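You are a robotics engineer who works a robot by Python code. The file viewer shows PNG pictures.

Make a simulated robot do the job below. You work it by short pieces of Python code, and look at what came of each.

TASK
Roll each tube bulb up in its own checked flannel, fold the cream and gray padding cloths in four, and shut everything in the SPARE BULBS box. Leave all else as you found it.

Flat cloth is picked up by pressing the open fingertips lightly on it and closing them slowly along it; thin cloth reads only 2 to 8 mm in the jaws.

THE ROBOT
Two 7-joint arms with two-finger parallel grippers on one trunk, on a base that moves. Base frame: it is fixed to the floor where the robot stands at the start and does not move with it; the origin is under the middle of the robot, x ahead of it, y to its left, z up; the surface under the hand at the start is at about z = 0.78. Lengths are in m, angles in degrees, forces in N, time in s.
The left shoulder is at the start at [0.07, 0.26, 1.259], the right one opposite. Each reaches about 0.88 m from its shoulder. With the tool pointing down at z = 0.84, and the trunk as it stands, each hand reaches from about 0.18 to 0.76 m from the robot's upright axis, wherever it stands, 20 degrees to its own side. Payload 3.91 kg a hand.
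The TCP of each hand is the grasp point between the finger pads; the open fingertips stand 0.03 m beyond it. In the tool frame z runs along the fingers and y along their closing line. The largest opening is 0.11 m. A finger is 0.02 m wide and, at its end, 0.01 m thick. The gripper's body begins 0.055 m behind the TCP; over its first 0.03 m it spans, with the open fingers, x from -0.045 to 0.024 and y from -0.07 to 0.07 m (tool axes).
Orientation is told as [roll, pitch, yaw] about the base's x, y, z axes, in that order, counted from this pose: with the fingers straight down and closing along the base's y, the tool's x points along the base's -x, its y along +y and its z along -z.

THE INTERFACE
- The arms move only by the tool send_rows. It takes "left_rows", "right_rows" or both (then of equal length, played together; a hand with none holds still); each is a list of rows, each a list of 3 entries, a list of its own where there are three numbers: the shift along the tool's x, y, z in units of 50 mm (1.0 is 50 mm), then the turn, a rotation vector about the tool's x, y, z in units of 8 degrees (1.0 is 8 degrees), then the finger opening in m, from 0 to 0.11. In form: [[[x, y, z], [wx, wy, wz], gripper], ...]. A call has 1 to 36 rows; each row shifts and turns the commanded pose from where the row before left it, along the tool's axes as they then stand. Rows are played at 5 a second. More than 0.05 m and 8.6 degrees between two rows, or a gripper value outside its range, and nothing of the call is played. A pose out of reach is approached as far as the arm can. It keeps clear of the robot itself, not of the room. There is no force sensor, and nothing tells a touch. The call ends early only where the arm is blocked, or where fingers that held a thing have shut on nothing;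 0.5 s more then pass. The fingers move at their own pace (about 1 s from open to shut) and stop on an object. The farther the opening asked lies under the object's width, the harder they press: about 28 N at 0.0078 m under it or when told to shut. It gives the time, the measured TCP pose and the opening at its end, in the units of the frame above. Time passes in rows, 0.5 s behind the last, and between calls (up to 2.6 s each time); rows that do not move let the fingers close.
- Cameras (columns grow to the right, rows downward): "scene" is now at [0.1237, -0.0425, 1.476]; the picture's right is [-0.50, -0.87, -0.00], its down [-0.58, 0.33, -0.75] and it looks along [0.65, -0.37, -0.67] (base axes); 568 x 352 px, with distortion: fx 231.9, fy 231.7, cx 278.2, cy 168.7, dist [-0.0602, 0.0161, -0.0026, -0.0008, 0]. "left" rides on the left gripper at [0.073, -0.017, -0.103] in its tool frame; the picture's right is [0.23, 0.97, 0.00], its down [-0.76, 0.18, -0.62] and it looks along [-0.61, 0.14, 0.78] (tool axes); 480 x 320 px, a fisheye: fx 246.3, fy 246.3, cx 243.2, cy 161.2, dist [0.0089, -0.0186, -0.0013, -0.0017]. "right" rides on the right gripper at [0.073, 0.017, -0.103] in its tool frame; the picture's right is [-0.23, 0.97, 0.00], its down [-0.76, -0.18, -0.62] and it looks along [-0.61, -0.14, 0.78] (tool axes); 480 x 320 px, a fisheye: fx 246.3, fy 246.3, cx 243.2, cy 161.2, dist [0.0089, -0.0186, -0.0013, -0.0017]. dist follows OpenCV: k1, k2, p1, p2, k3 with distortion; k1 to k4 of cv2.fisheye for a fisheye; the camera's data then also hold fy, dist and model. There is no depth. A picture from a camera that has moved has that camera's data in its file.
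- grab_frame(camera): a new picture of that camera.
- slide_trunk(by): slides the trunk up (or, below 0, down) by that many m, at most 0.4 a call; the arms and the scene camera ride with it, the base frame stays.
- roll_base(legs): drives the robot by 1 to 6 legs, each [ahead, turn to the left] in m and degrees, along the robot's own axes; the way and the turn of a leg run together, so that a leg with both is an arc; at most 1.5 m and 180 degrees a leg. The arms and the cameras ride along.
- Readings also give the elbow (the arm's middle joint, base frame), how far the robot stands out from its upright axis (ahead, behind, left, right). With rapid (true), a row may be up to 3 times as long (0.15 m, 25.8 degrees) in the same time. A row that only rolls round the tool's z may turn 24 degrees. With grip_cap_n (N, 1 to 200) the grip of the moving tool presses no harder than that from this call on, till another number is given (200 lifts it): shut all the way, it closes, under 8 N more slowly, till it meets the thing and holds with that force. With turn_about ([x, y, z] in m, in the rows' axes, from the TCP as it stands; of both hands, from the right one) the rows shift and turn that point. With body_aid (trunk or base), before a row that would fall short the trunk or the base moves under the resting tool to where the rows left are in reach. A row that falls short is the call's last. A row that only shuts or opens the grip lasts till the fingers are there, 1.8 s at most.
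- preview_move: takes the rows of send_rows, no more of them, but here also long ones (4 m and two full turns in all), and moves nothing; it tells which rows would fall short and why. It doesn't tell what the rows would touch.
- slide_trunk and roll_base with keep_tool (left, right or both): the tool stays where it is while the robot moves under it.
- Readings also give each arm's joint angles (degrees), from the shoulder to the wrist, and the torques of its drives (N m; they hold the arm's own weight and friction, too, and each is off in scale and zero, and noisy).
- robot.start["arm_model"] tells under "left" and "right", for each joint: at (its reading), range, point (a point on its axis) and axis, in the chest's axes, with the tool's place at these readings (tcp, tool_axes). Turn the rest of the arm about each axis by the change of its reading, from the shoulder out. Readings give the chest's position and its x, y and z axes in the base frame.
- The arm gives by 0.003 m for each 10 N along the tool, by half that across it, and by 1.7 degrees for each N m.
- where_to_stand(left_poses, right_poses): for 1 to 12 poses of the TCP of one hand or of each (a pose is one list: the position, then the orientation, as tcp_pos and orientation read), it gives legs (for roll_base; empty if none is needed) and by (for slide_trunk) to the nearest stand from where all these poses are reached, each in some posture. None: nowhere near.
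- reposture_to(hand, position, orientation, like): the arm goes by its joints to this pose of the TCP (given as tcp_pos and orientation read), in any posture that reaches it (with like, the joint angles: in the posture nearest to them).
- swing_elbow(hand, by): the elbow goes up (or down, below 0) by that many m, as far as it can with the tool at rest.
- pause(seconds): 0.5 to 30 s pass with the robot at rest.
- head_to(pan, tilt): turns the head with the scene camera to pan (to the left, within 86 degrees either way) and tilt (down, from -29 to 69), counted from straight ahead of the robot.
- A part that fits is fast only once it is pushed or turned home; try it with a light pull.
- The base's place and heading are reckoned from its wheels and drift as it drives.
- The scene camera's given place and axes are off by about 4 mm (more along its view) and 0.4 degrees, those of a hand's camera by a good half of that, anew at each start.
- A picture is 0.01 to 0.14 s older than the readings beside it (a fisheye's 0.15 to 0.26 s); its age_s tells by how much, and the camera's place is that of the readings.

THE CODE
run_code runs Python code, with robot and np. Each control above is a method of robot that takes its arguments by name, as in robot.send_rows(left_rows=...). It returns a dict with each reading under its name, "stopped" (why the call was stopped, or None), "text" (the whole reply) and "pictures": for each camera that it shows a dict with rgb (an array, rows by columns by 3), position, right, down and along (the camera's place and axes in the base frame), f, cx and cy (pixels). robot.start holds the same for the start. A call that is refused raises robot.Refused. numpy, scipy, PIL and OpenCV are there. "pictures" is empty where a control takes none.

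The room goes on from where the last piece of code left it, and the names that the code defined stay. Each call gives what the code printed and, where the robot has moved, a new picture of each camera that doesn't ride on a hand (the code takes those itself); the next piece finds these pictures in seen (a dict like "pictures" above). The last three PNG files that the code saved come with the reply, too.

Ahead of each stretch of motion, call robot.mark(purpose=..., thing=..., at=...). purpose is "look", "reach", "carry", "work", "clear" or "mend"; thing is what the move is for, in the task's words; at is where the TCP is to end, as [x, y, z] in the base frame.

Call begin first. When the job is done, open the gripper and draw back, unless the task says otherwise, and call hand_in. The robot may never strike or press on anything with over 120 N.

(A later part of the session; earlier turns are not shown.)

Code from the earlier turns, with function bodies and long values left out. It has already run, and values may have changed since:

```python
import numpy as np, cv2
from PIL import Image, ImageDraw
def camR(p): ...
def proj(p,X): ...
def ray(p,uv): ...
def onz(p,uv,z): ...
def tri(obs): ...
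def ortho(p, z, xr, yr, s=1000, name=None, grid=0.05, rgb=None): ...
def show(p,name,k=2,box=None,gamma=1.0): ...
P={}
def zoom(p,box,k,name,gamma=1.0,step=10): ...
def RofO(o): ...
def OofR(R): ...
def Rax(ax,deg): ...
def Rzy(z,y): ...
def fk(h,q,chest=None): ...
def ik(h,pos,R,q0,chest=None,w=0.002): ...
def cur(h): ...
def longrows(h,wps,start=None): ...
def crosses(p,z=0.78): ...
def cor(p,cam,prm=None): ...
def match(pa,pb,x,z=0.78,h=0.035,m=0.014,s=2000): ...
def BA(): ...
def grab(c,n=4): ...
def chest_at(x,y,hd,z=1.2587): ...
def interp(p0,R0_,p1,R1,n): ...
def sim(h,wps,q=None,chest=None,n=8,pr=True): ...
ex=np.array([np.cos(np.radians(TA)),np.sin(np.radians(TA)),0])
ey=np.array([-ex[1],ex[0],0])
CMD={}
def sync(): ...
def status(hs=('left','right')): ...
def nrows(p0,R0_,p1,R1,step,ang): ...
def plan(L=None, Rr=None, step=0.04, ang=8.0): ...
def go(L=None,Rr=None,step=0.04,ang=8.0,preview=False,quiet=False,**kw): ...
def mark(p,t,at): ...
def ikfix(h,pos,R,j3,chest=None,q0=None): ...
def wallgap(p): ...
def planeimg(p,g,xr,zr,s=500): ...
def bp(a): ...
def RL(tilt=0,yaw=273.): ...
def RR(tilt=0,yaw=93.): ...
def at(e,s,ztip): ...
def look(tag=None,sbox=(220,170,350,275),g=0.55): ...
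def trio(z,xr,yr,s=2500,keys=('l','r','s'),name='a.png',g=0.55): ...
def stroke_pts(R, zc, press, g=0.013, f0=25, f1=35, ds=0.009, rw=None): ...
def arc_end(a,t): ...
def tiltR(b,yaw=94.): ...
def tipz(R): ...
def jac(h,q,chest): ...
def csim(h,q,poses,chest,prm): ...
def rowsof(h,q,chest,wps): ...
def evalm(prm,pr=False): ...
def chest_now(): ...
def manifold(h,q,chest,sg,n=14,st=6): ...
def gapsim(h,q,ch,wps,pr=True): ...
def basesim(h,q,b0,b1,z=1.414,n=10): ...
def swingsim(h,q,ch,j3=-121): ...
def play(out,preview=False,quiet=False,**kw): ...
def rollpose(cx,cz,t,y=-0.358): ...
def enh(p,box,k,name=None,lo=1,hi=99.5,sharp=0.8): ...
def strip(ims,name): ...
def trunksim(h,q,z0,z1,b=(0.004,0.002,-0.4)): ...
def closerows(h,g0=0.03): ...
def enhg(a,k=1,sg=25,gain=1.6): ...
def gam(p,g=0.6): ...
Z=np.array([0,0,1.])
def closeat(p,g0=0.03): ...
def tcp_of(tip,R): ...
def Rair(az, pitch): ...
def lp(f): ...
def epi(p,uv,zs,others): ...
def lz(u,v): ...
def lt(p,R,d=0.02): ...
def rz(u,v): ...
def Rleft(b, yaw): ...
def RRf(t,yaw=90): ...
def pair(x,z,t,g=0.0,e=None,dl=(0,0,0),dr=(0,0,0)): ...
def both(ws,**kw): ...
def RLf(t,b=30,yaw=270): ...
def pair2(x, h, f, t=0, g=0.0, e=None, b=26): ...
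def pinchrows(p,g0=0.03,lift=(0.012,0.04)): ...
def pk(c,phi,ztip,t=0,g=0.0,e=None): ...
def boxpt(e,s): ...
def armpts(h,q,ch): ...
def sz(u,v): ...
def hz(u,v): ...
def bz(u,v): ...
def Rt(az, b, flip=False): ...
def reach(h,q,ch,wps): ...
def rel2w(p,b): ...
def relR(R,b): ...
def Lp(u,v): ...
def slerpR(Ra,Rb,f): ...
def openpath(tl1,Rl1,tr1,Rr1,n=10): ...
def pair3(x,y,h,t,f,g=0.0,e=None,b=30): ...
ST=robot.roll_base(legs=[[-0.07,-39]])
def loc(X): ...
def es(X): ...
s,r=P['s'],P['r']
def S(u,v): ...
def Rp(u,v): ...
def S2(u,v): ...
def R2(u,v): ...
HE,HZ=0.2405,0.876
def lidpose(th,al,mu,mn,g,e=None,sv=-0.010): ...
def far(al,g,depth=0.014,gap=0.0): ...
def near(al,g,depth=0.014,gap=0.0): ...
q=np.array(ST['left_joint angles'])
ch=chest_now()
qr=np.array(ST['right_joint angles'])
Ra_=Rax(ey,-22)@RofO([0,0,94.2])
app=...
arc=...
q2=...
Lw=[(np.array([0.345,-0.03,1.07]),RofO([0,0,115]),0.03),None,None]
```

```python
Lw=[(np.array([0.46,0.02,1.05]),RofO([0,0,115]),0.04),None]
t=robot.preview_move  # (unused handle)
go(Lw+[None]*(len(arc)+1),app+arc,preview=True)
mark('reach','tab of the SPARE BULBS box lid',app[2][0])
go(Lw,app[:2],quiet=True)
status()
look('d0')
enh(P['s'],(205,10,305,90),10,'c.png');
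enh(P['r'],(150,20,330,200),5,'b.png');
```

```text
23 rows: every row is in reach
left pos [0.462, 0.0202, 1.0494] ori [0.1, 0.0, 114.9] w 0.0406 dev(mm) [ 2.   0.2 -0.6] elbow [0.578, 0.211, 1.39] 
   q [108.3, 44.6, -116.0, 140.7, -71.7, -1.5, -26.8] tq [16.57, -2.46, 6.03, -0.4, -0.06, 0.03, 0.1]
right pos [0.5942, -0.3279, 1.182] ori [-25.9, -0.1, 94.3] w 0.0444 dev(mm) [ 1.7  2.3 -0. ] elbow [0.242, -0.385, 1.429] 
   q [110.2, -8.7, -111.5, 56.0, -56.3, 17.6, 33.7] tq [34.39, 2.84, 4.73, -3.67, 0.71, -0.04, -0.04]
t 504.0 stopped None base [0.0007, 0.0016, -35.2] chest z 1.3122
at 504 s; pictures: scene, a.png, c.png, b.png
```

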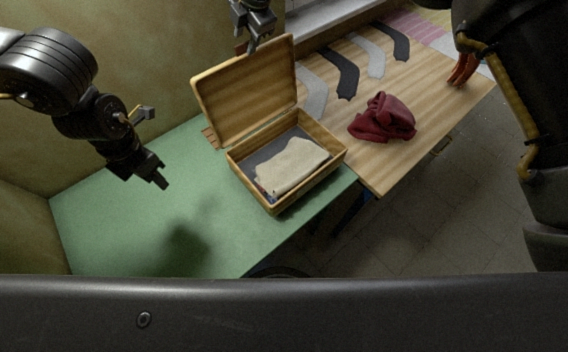

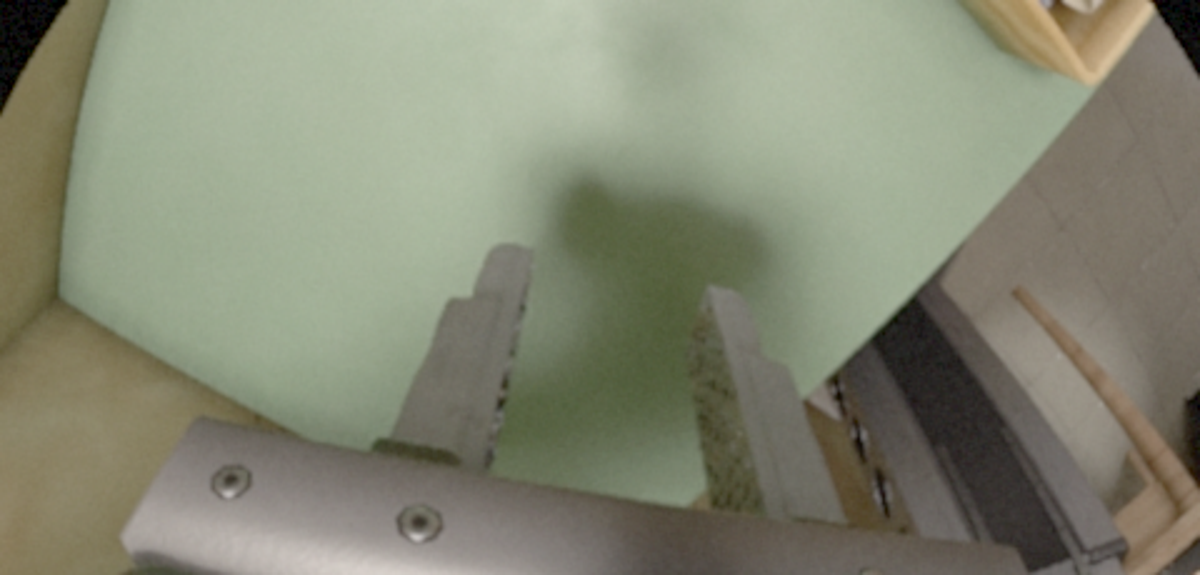

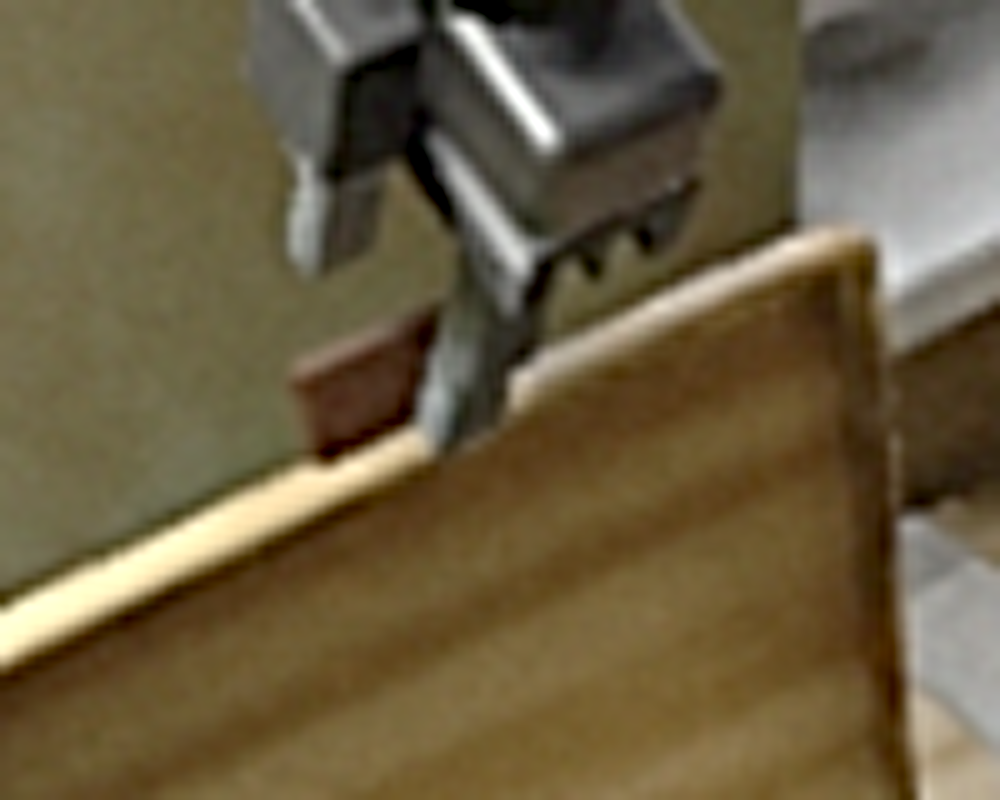

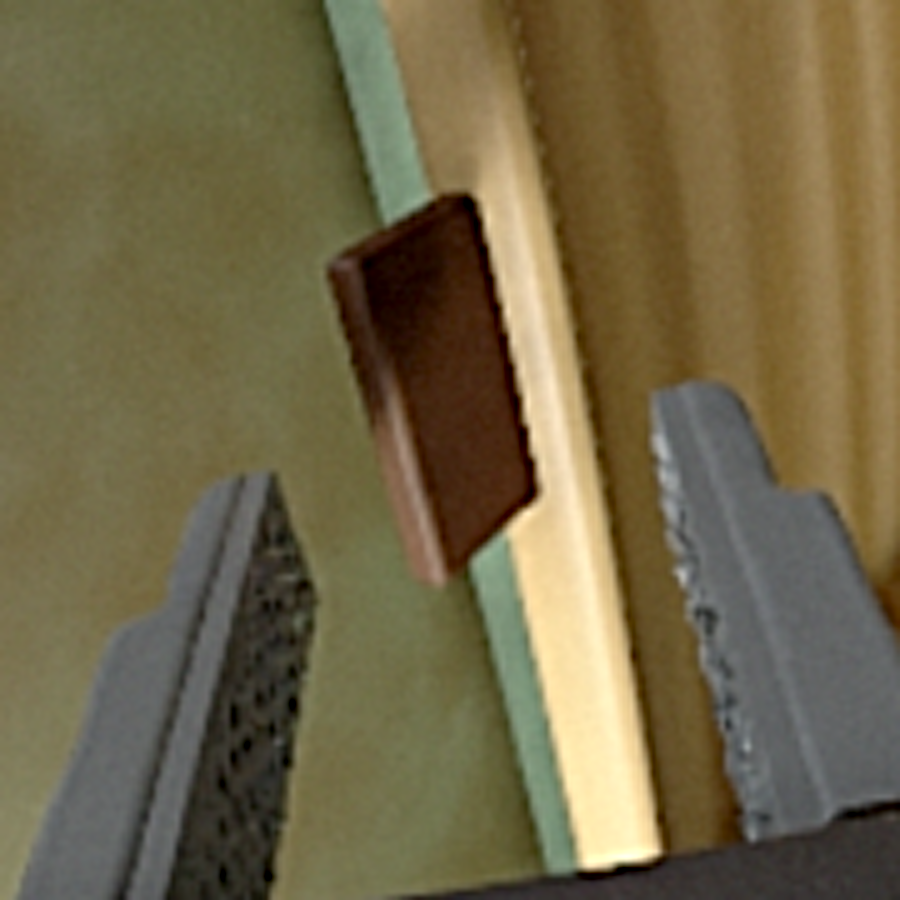

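```python
r1=P['r']; r0=r
def R3(u,v): return (150+u/5-.5,20+v/5-.5)
def lidc(X,th=100):
    a=es(X); t=np.radians(th); d=np.array([(X[:2]-[0.322,-0.34])@ex[:2]-HE,X[2]-HZ]); return (round(d@[-np.cos(t),np.sin(t)],4),round(d@[np.sin(t),np.cos(t)],4),a[1])
pr,Rr0=cur('right')
for nm,a,b,c in [('top right',S2(308,160),R2(1150,342),R3(357,268)),('top left',S2(127,250),R2(1382,594),R3(445,583)),('base right',S2(325,264),R2(1262,205),R3(472,198)),('base left',S2(150,352),R2(1480,466),R3(537,495))]:
    X,e=tri([(r0,b),(r1,c)]); print(nm,lidc(X),e,'tool',(Rr0.T@(X-pr)).round(4))
    if nm=='top right': Xt=X
    if nm=='base right': Xb=X
t=np.radians(100); u3=-np.cos(t)*ex+np.sin(t)*Z
for nm,uv,X0 in [('tab rear',R3(328,272),Xt),('lid rear',R3(410,130),Xb),('lid front',R3(577,330),Xb),('lid front2',R3(650,780),Xb)]:
    v=ray(r1,uv)[0]; o=r1['position']; X=o+v*((X0-o)@u3)/(v@u3); print(nm,lidc(X),'tool',(Rr0.T@(X-pr)).round(4))
```

```text
top right (np.float64(0.2774), np.float64(0.0055), np.float64(-0.036)) [0.0013, 0.0013] tool [ 0.028 -0.005  0.04 ]
top left (np.float64(0.2772), np.float64(0.0062), np.float64(0.011)) [0.0012, 0.0012] tool [-0.019 -0.005  0.041]
base right (np.float64(0.2547), np.float64(0.0041), np.float64(-0.037)) [0.0012, 0.0012] tool [0.029 0.01  0.057]
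base left (np.float64(0.2549), np.float64(0.0048), np.float64(0.01)) [0.0014, 0.0014] tool [-0.018  0.009  0.058]
tab rear (np.float64(0.2774), np.float64(0.0109), np.float64(-0.037)) tool [ 0.029 -0.009  0.043]
lid rear (np.float64(0.2547), np.float64(0.0119), np.float64(-0.048)) tool [0.041 0.003 0.062]
lid front (np.float64(0.2547), np.float64(-0.0078), np.float64(-0.019)) tool [0.011 0.019 0.05 ]
lid front2 (np.float64(0.2547), np.float64(-0.0057), np.float64(0.063)) tool [-0.071  0.018  0.052]
at 504 s; pictures: none, as the robot has not moved
```

```python
def ct(P0,al,g,depth,gap,side):
    a=np.radians(al); z=np.array([-np.cos(a),-np.sin(a)]); c=np.array([-np.sin(a),np.cos(a)])
    return np.array(P0)+depth*z+side*(gap-g/2)*c
far=lambda al,g,depth,gap=0.0: ct((0.2772,0.018),al,g,depth,gap,1)
near=lambda al,g,depth,gap=0.0: ct((0.2772,0.0125),al,g,depth,gap,-1)
rim=lambda al,g,depth,gap=0.0: ct((0.2547,0.0),al,g,depth,gap,-1)
sv=-0.012
ent=[lidpose(98.6,-34.6,*far(-34.6,0.044,0.0,0.008),0.044,1,sv),lidpose(98.6,-34.6,*far(-34.6,0.044,0.022,0.008),0.044,2,sv)]
arc=[lidpose(94,-28,*far(-28,0.038,0.025),0.038,3,sv),lidpose(88,-21,*far(-21,0.034,0.029,0.003),0.034,2,sv),lidpose(80,-11,*rim(-11,0.034,0.013,0.002),0.034,2,sv),
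     lidpose(70,0,*rim(0,0.034,0.012),0.034,2,sv),lidpose(58,10,*rim(10,0.034,0.011),0.034,2,sv),lidpose(45,20,*rim(20,0.034,0.009),0.034,2,sv),lidpose(32,29,*near(29,0.038,0.028),0.038,2,sv),
     lidpose(20,36,*near(36,0.041,0.022),0.041,2,sv),lidpose(10,41,*near(41,0.044,0.020),0.044,2,sv),lidpose(3.5,44,*near(44,0.044,0.019),0.044,2,sv)]
go(None,ent+arc,preview=True)
mark('work','shut the lid of the SPARE BULBS box',arc[-1][0])
go(None,ent+arc[:4])
look('d1')
enh(P['s'],(190,10,370,230),4,'c.png');
enh(P['r'],(150,20,330,200),5,'b.png');
```

```text
24 rows: every row is in reach
right pos [0.4863, -0.3388, 1.1382] ori [-20.3, 0.0, 94.2] w 0.0338 dev(mm) [0.7 1.2 0.1] elbow [0.196, -0.466, 1.435] 
   q [110.1, 5.4, -108.6, 87.5, -59.3, 6.5, 45.6] tq [30.92, 2.34, 6.53, -2.47, 0.5, -0.14, -0.06]
t 507.5 stopped None base [0.0007, 0.0016, -35.2] chest z 1.3134
at 508 s; pictures: scene, a.png, c.png, b.png
```

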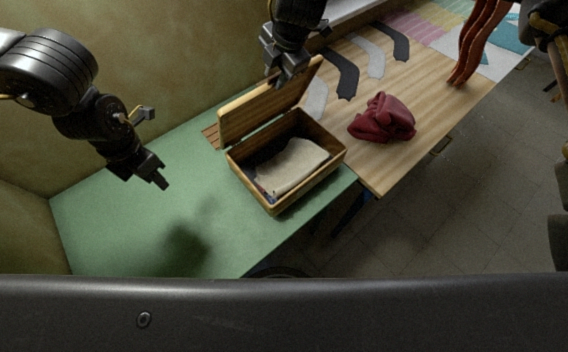

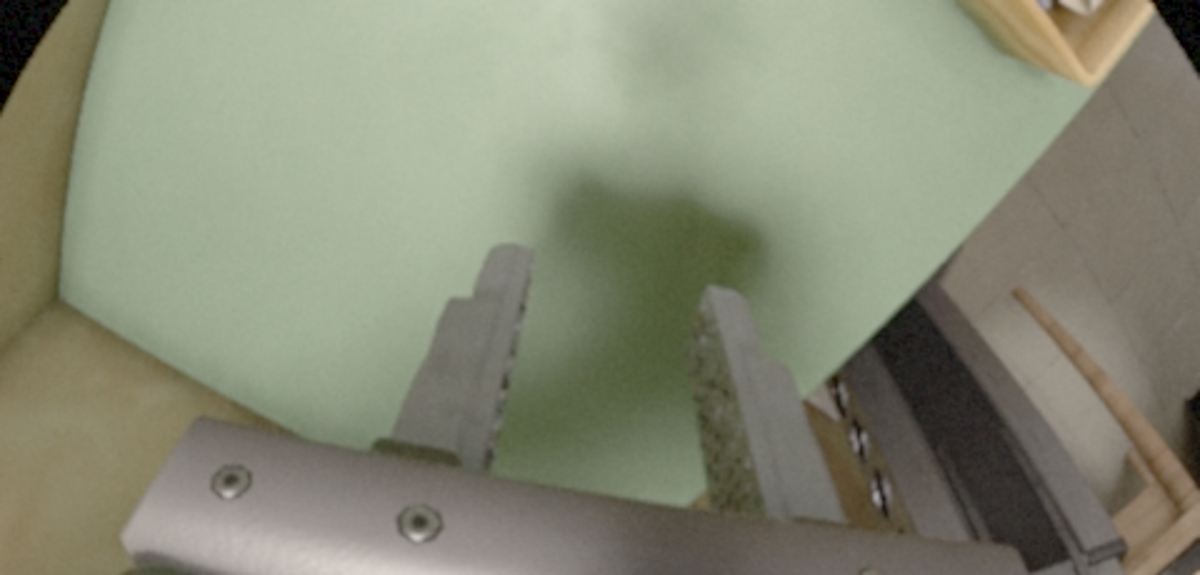

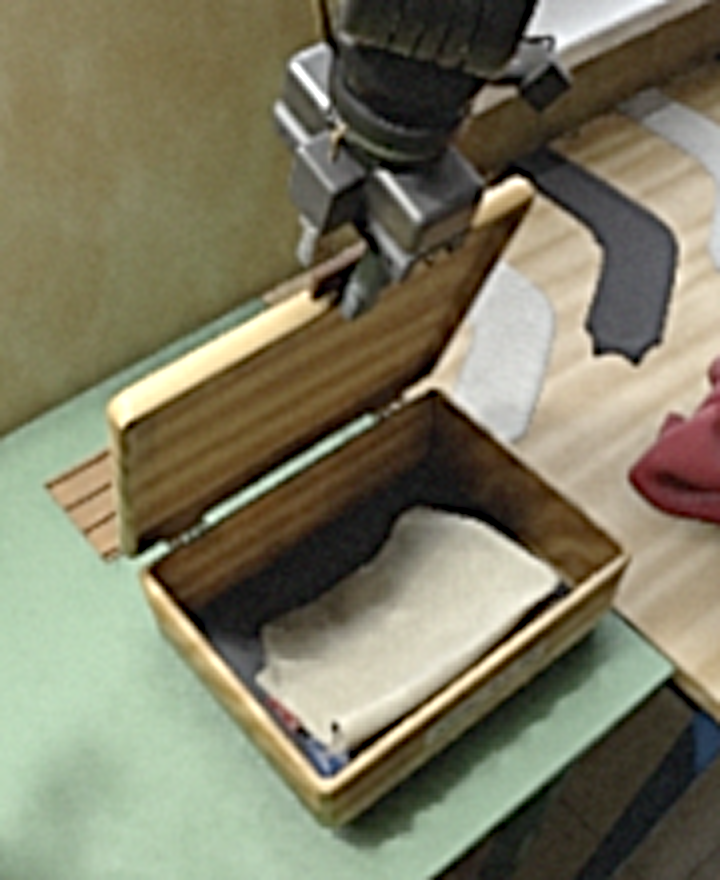

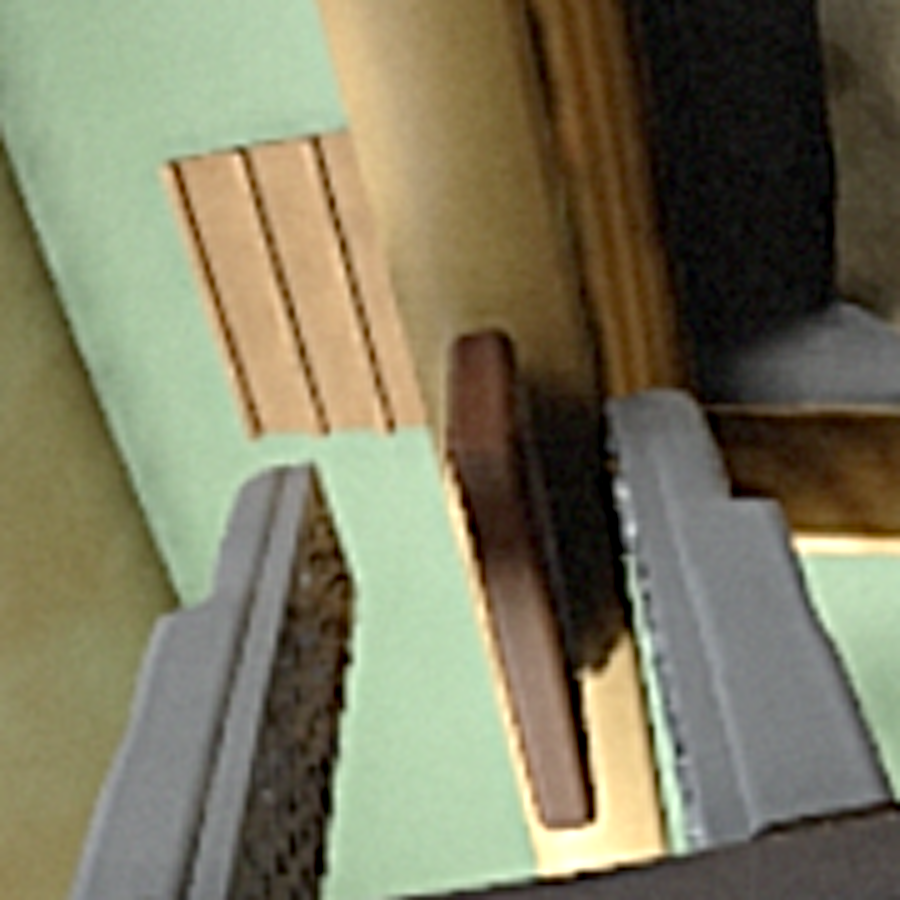

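```python
go(None,arc[4:])
look('d2')
enh(P['s'],(200,90,370,230),6,'c.png');
show(P['r'],'b.png',gamma=0.6,box=(0,0,480,230),k=2.5)
```

```text
right pos [0.297, -0.3539, 0.928] ori [-42.2, 0.1, 94.2] w 0.0456 dev(mm) [ 0.7  0.  -0.4] elbow [0.017, -0.597, 1.201] 
   q [71.2, 39.2, -114.5, 125.3, -14.6, -51.6, 5.8] tq [23.97, 1.29, 6.38, 4.87, 1.62, 0.04, 0.06]
t 510.5 stopped None base [0.0007, 0.0016, -35.2] chest z 1.3137
at 511 s; pictures: scene, a.png, c.png, b.png
```

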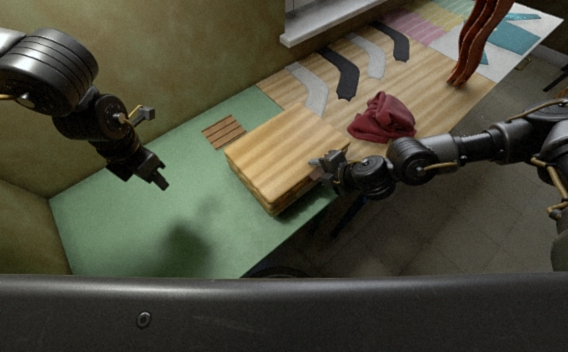

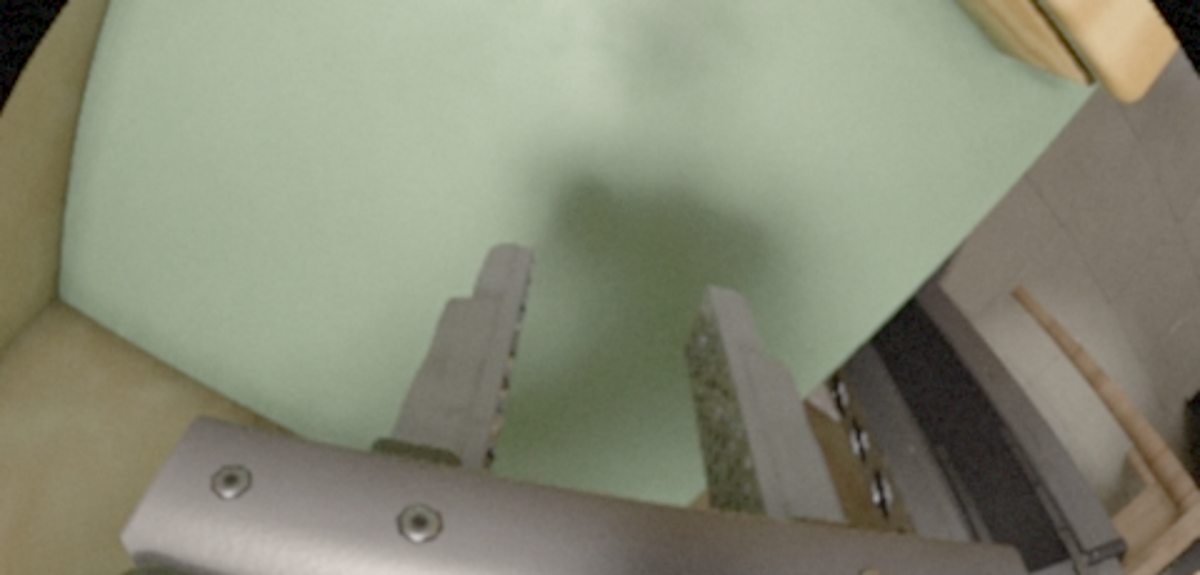

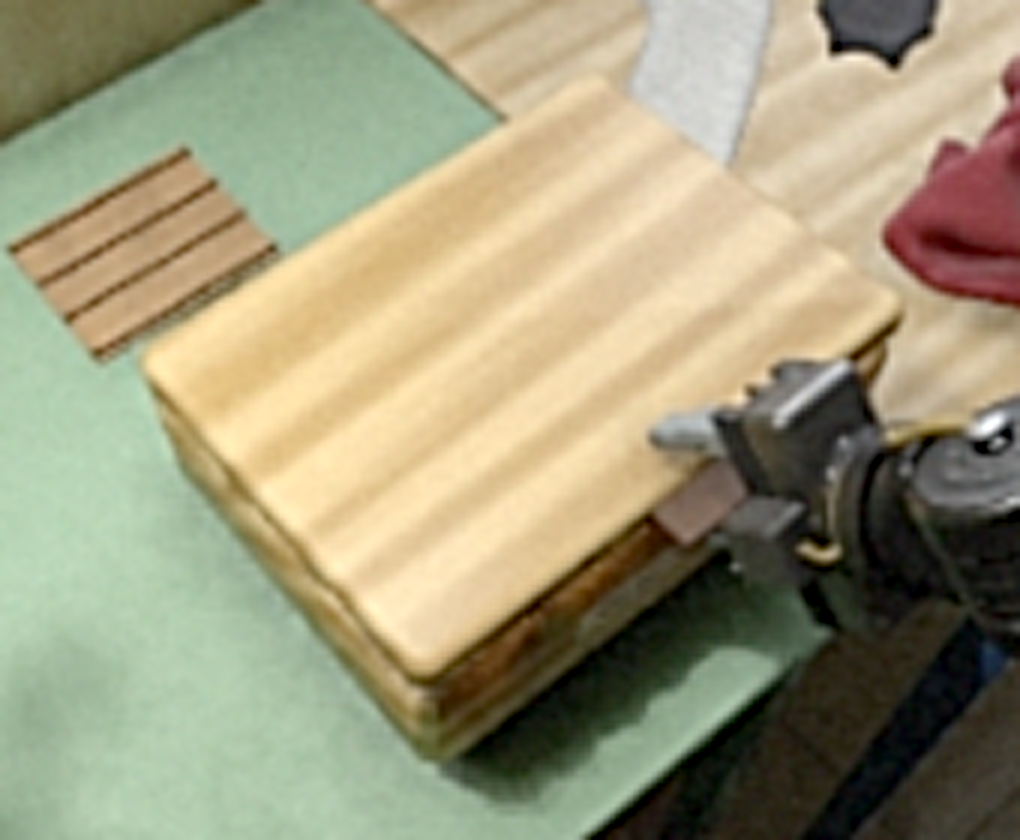

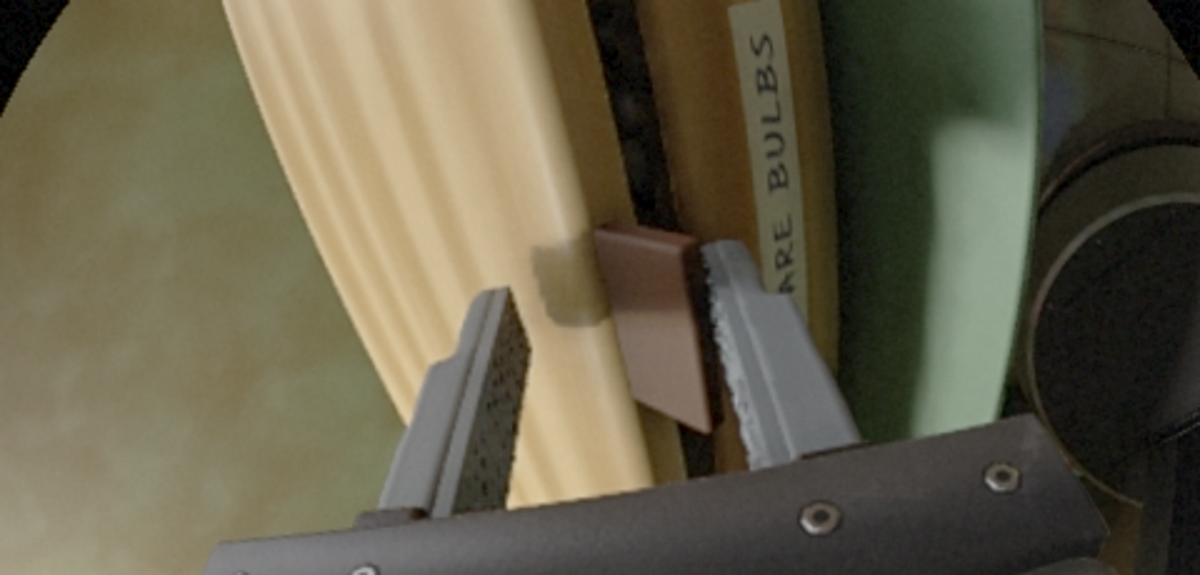

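```python
w1=lidpose(-0.8,46.8,*near(46.8,0.046,0.019),0.046,3,sv)
w2=(w1[0]-0.03*ex+[0,0,0.001],w1[1],0.055,2)
go(None,[w1,w2],preview=True)
go(None,[w1],quiet=True)
mark('clear','lid of the SPARE BULBS box',w2[0]-0.02*ex+[0,-0.02,0.12])
go(None,[w2])
look('d3')
enh(P['s'],(200,90,370,230),6,'c.png');
show(P['r'],'b.png',gamma=0.55,box=(0,0,480,230),k=2.5)
enh(P['l'],(370,0,480,70),10,'a.png');
```

```text
5 rows: every row is in reach
right pos [0.2659, -0.3553, 0.9099] ori [-43.8, -0.1, 94.2] w 0.0554 dev(mm) [0.8 0.9 0.4] elbow [-0.03, -0.598, 1.171] 
   q [62.9, 44.6, -114.3, 126.8, -0.3, -51.9, -11.4] tq [19.11, 2.65, 5.73, 4.98, 1.29, 0.28, 0.0]
t 512.3 stopped None base [0.0008, 0.0016, -35.2] chest z 1.3137
at 512 s; pictures: scene, c.png, b.png, a.png
```

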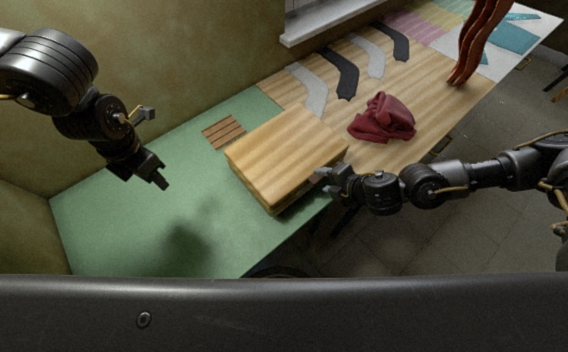

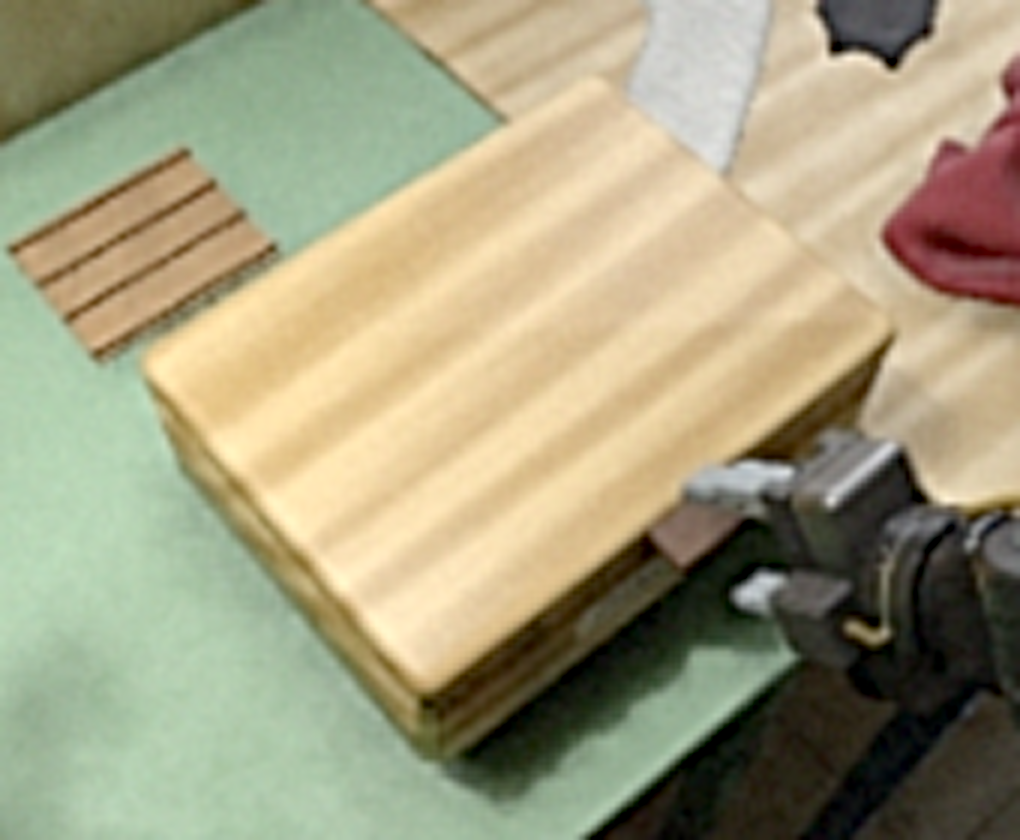

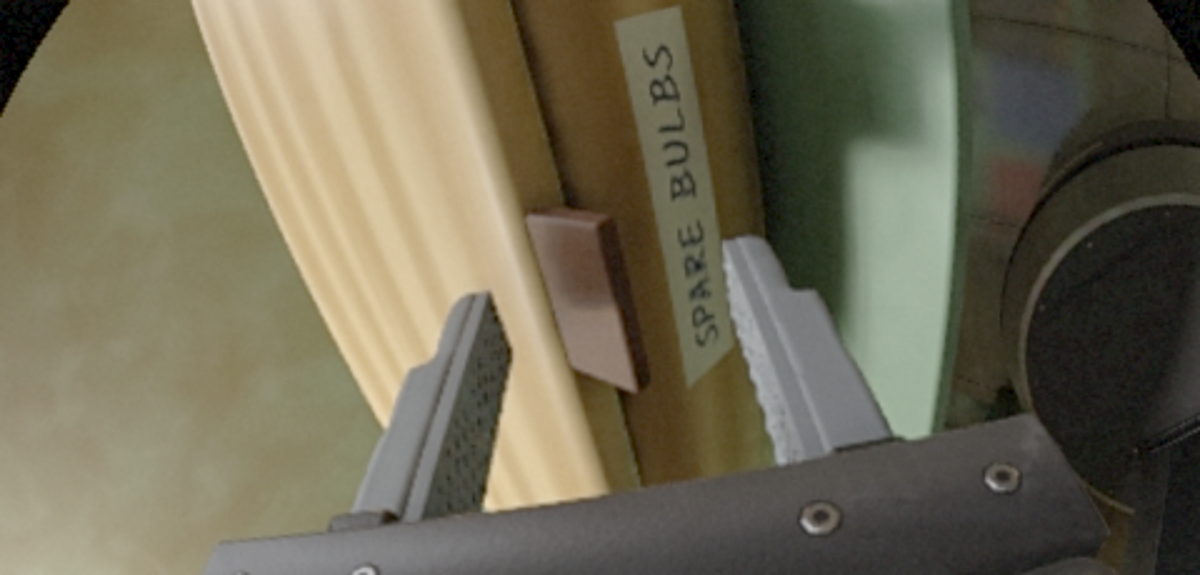

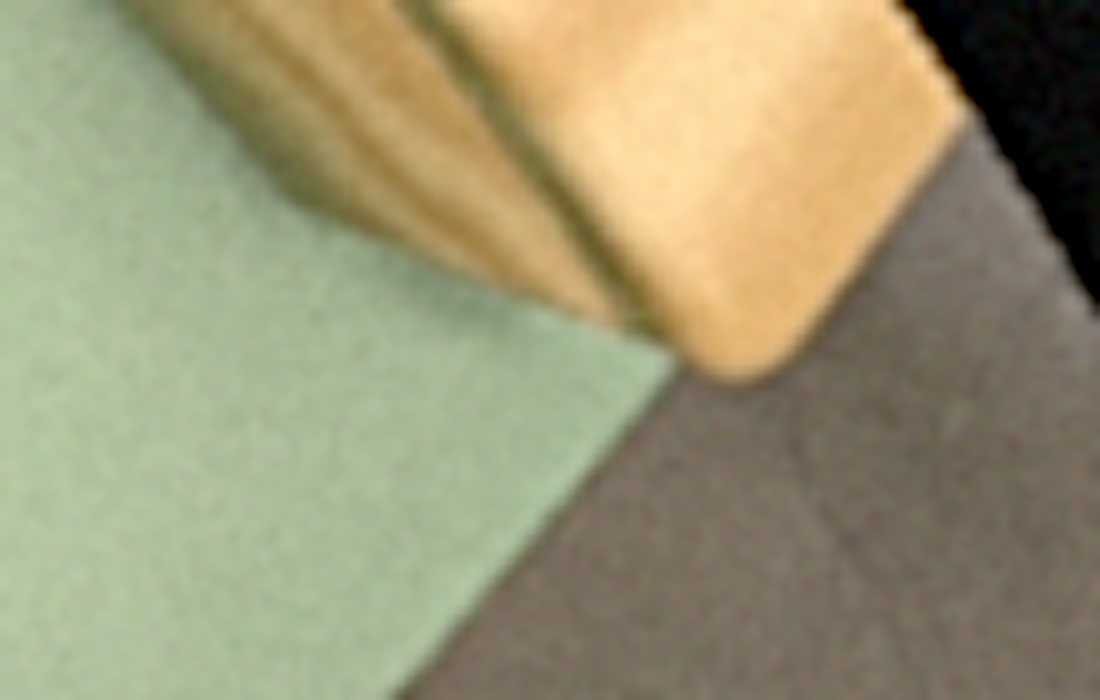

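```python
r3=grab('right',12)
a=enh(r3,(370,0,460,110),8,lo=0.5,hi=80)
pts=[]
for uv in [(1030/2.5,100/2.5),(1010/2.5,185/2.5)]:
    v=ray(r3,uv)[0]; X=r3['position']+v*(0-r3['position'][2])/v[2]; pts.append(X); print(X.round(3))
pts=np.array(pts)
ims=[]
for k,p in [('now',r3)]+[(k,P[k]) for k in ('rd2','rm8','rm9','rd1','lm8','rx0','sm9')]:
    print(k,p['position'].round(2),proj(p,pts).round(0).tolist())
    g=(np.clip(p['rgb']/255.*2.2,0,1)**0.7*255).astype(np.uint8)
    ims.append(ortho(p,0.0,(-0.2,0.5),(-0.9,-0.2),s=500,rgb=g))
Image.fromarray(np.vstack([np.hstack(ims[:4]),np.hstack(ims[4:])])).save('b.png')
Image.fromarray(a).save('a.png')
```

```text
[ 0.301 -0.216  0.   ]
[ 0.319 -0.071  0.   ]
now [ 0.19 -0.43  0.97] [[412.0, 40.0], [404.0, 74.0]]
rd2 [ 0.22 -0.43  0.99] [[414.0, 40.0], [406.0, 74.0]]
rm8 [ 0.33 -0.5   0.99] [[363.0, 55.0], [356.0, 88.0]]
rm9 [ 0.36 -0.47  1.21] [[315.0, 38.0], [312.0, 66.0]]
rd1 [ 0.44 -0.41  1.23] [[367.0, 25.0], [363.0, 54.0]]
lm8 [ 0.35 -0.33  1.  ] [[349.0, 60.0], [329.0, 89.0]]
rx0 [ 0.55 -0.09  1.27] [[280.0, 37.0], [251.0, 39.0]]
sm9 [ 0.1  -0.07  1.49] [[280.0, 255.0], [258.0, 267.0]]
at 512 s; pictures: b.png, a.png
```

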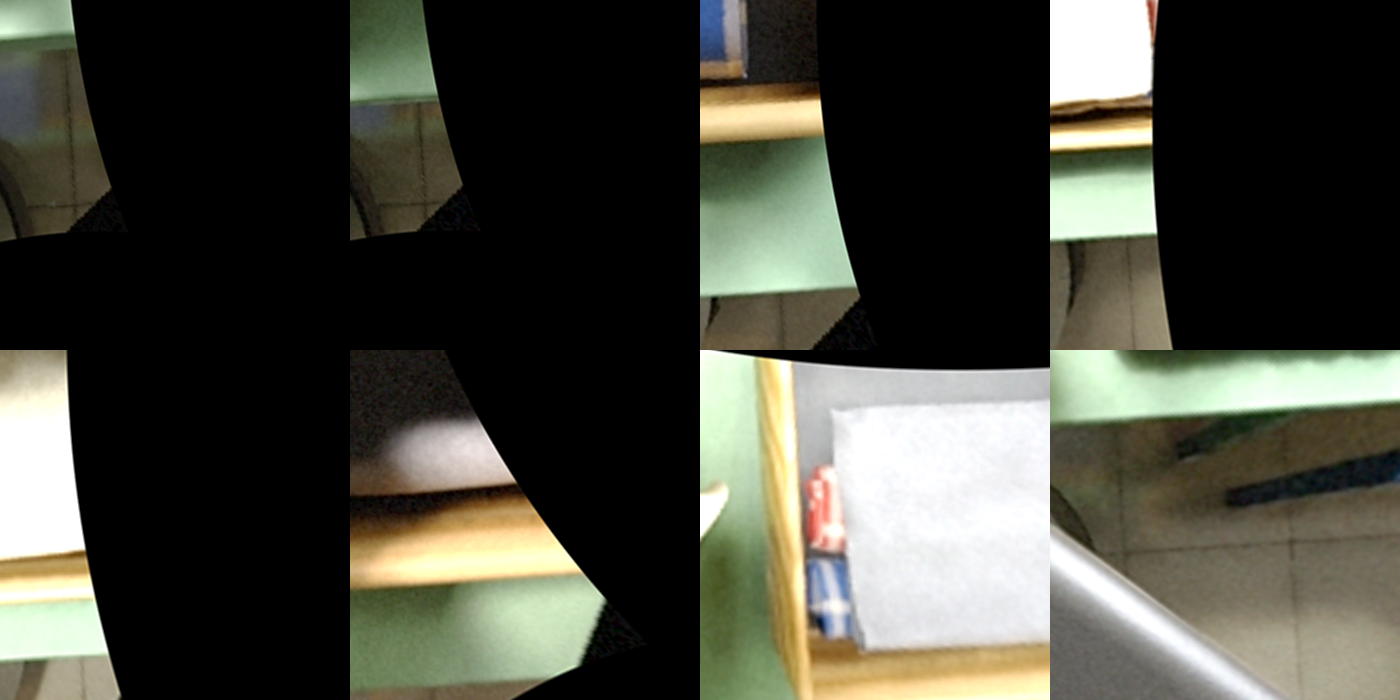

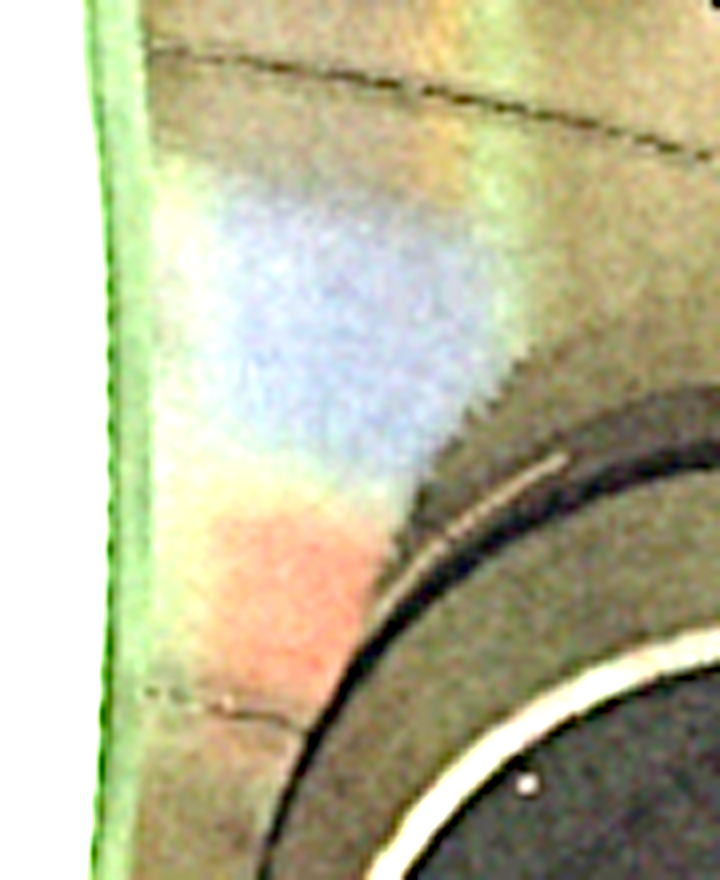

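```python
pr,Rr0=CMD['right']
w=[(pr+[-0.008,-0.02,0.04],Rr0,0.06),(np.array([0.265,-0.43,1.03]),Rax(ey,-32)@RofO([0,0,90]),0.06)]
go(None,w,preview=True)
q2=np.array(ST['right_joint angles'])
for x in w: q2=reach('right',q2,chest_now(),[x[:2]])
```

```text
5 rows: every row is in reach
  [  71.   49. -115.  132.   -9.  -51.   -3.] err 0.000 elbow [-0.044 -0.614  1.211] wrist [ 0.125 -0.386  1.086]
  [ 100.   45. -119.  132.  -42.  -30.   39.] err 0.000 elbow [-0.007 -0.62   1.349] wrist [ 0.165 -0.437  1.191]
at 512 s; pictures: scene
```

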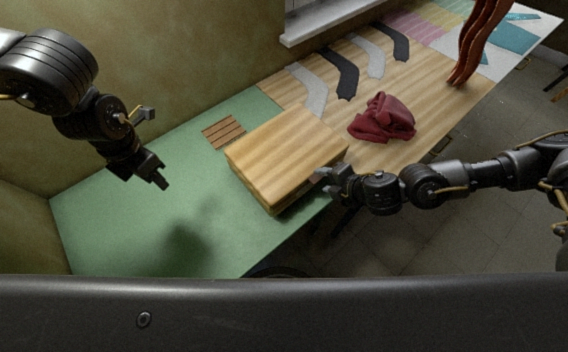

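```python
go(None,w)
status(('left',))
s=grab('scene',8); s0=P['scene0']
a=ortho(s0,0.783,(0.15,0.9),(-1.1,0.42),s=700,name='a.png',grid=0.1,rgb=gam(s0))
b=ortho(s,0.783,(0.15,0.9),(-1.1,0.42),s=700,name='b.png',grid=0.1,rgb=gam(s))
show(grab('right'),'c.png',gamma=0.6,box=(0,0,480,230),k=2.5)
```

```text
right pos [0.267, -0.4288, 1.0298] ori [-32.0, -2.3, 90.6] w 0.0595 dev(mm) [ 2.   1.2 -0.2] elbow [-0.004, -0.619, 1.349] 
   q [100.4, 44.8, -119.7, 132.3, -42.2, -30.1, 39.4] tq [22.86, -0.54, 6.03, 0.78, 0.84, -0.19, 0.02]
t 514.4 stopped None base [0.0007, 0.0016, -35.2] chest z 1.3129
left pos [0.4622, 0.0205, 1.0494] ori [0.2, 0.0, 114.9] w 0.0406 dev(mm) [ 2.2  0.5 -0.6] elbow [0.578, 0.211, 1.39] 
   q [108.2, 44.6, -116.0, 140.6, -71.7, -1.6, -26.8] tq [15.98, -2.45, 6.35, -0.28, -0.09, -0.03, 0.04]
t 514.4 stopped None base [0.0007, 0.0016, -35.2] chest z 1.3129
at 514 s; pictures: scene, a.png, b.png, c.png
```

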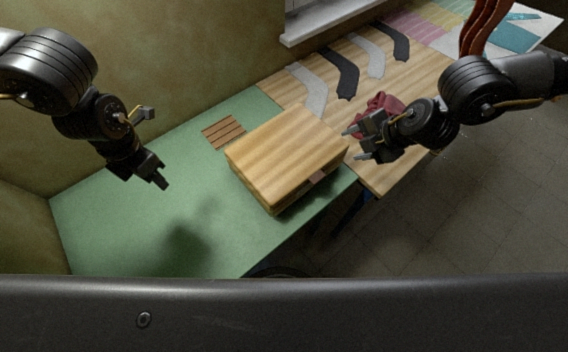

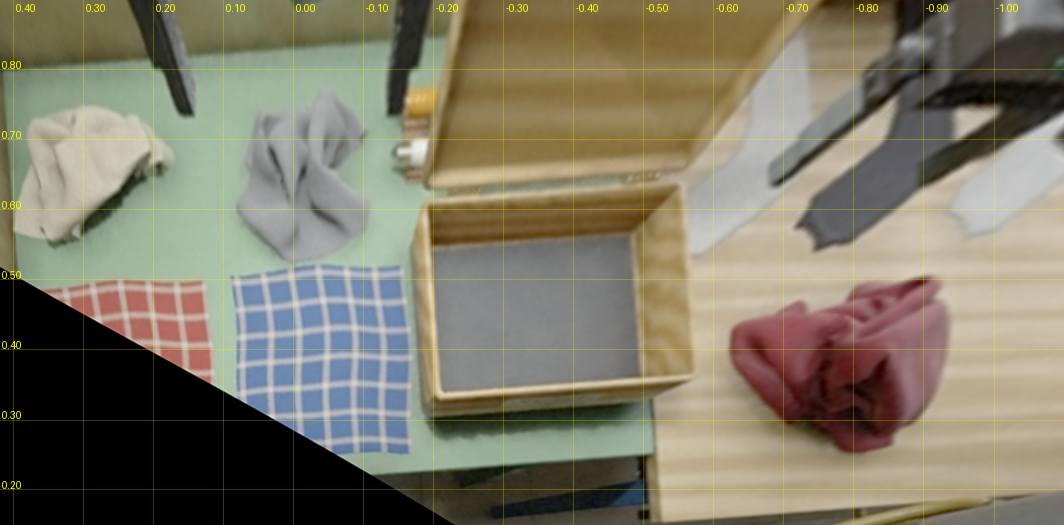

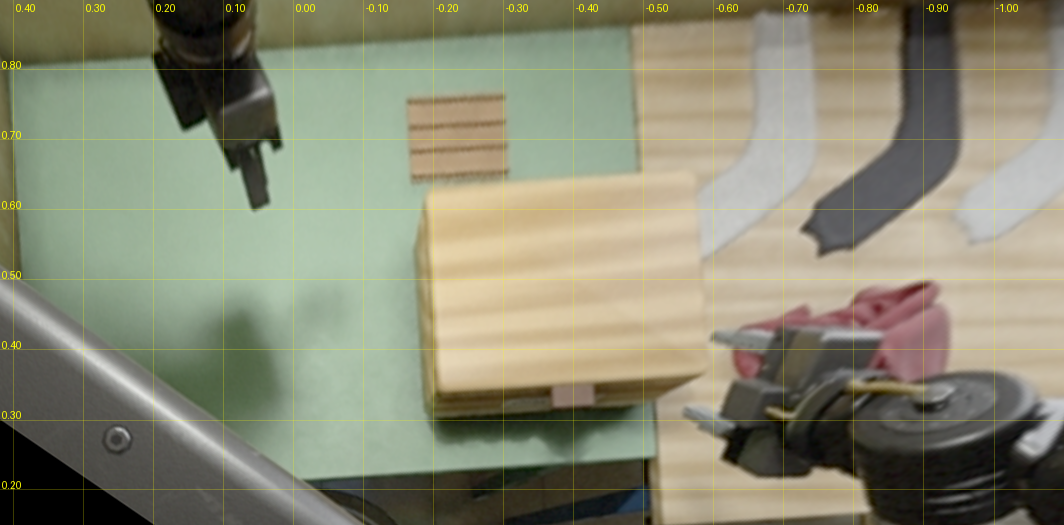

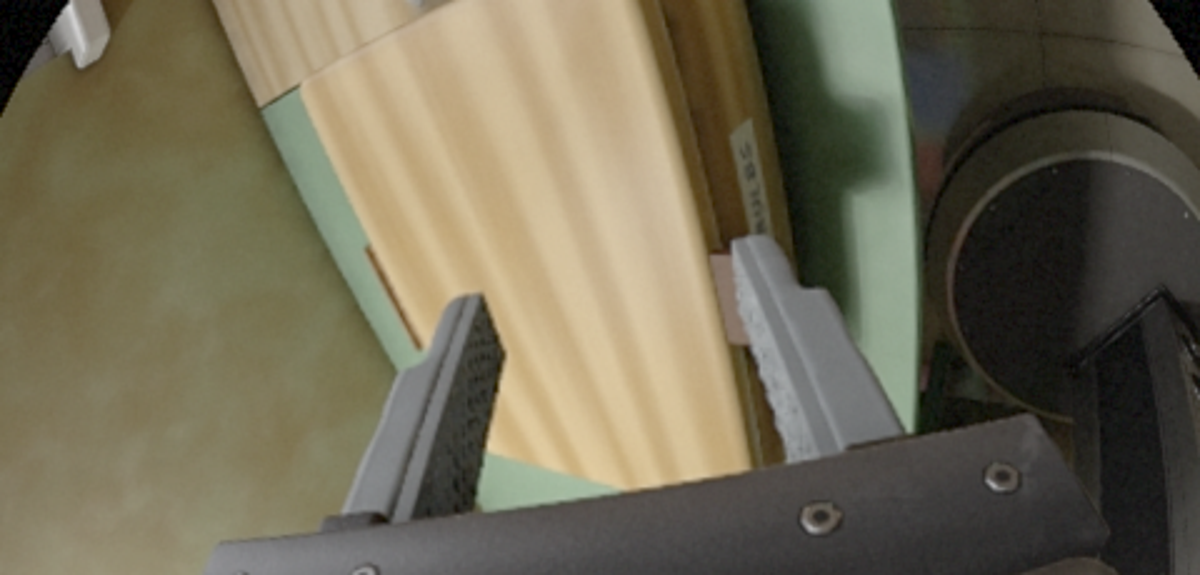

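Request:
hand_in()

```text
Handed in.
```

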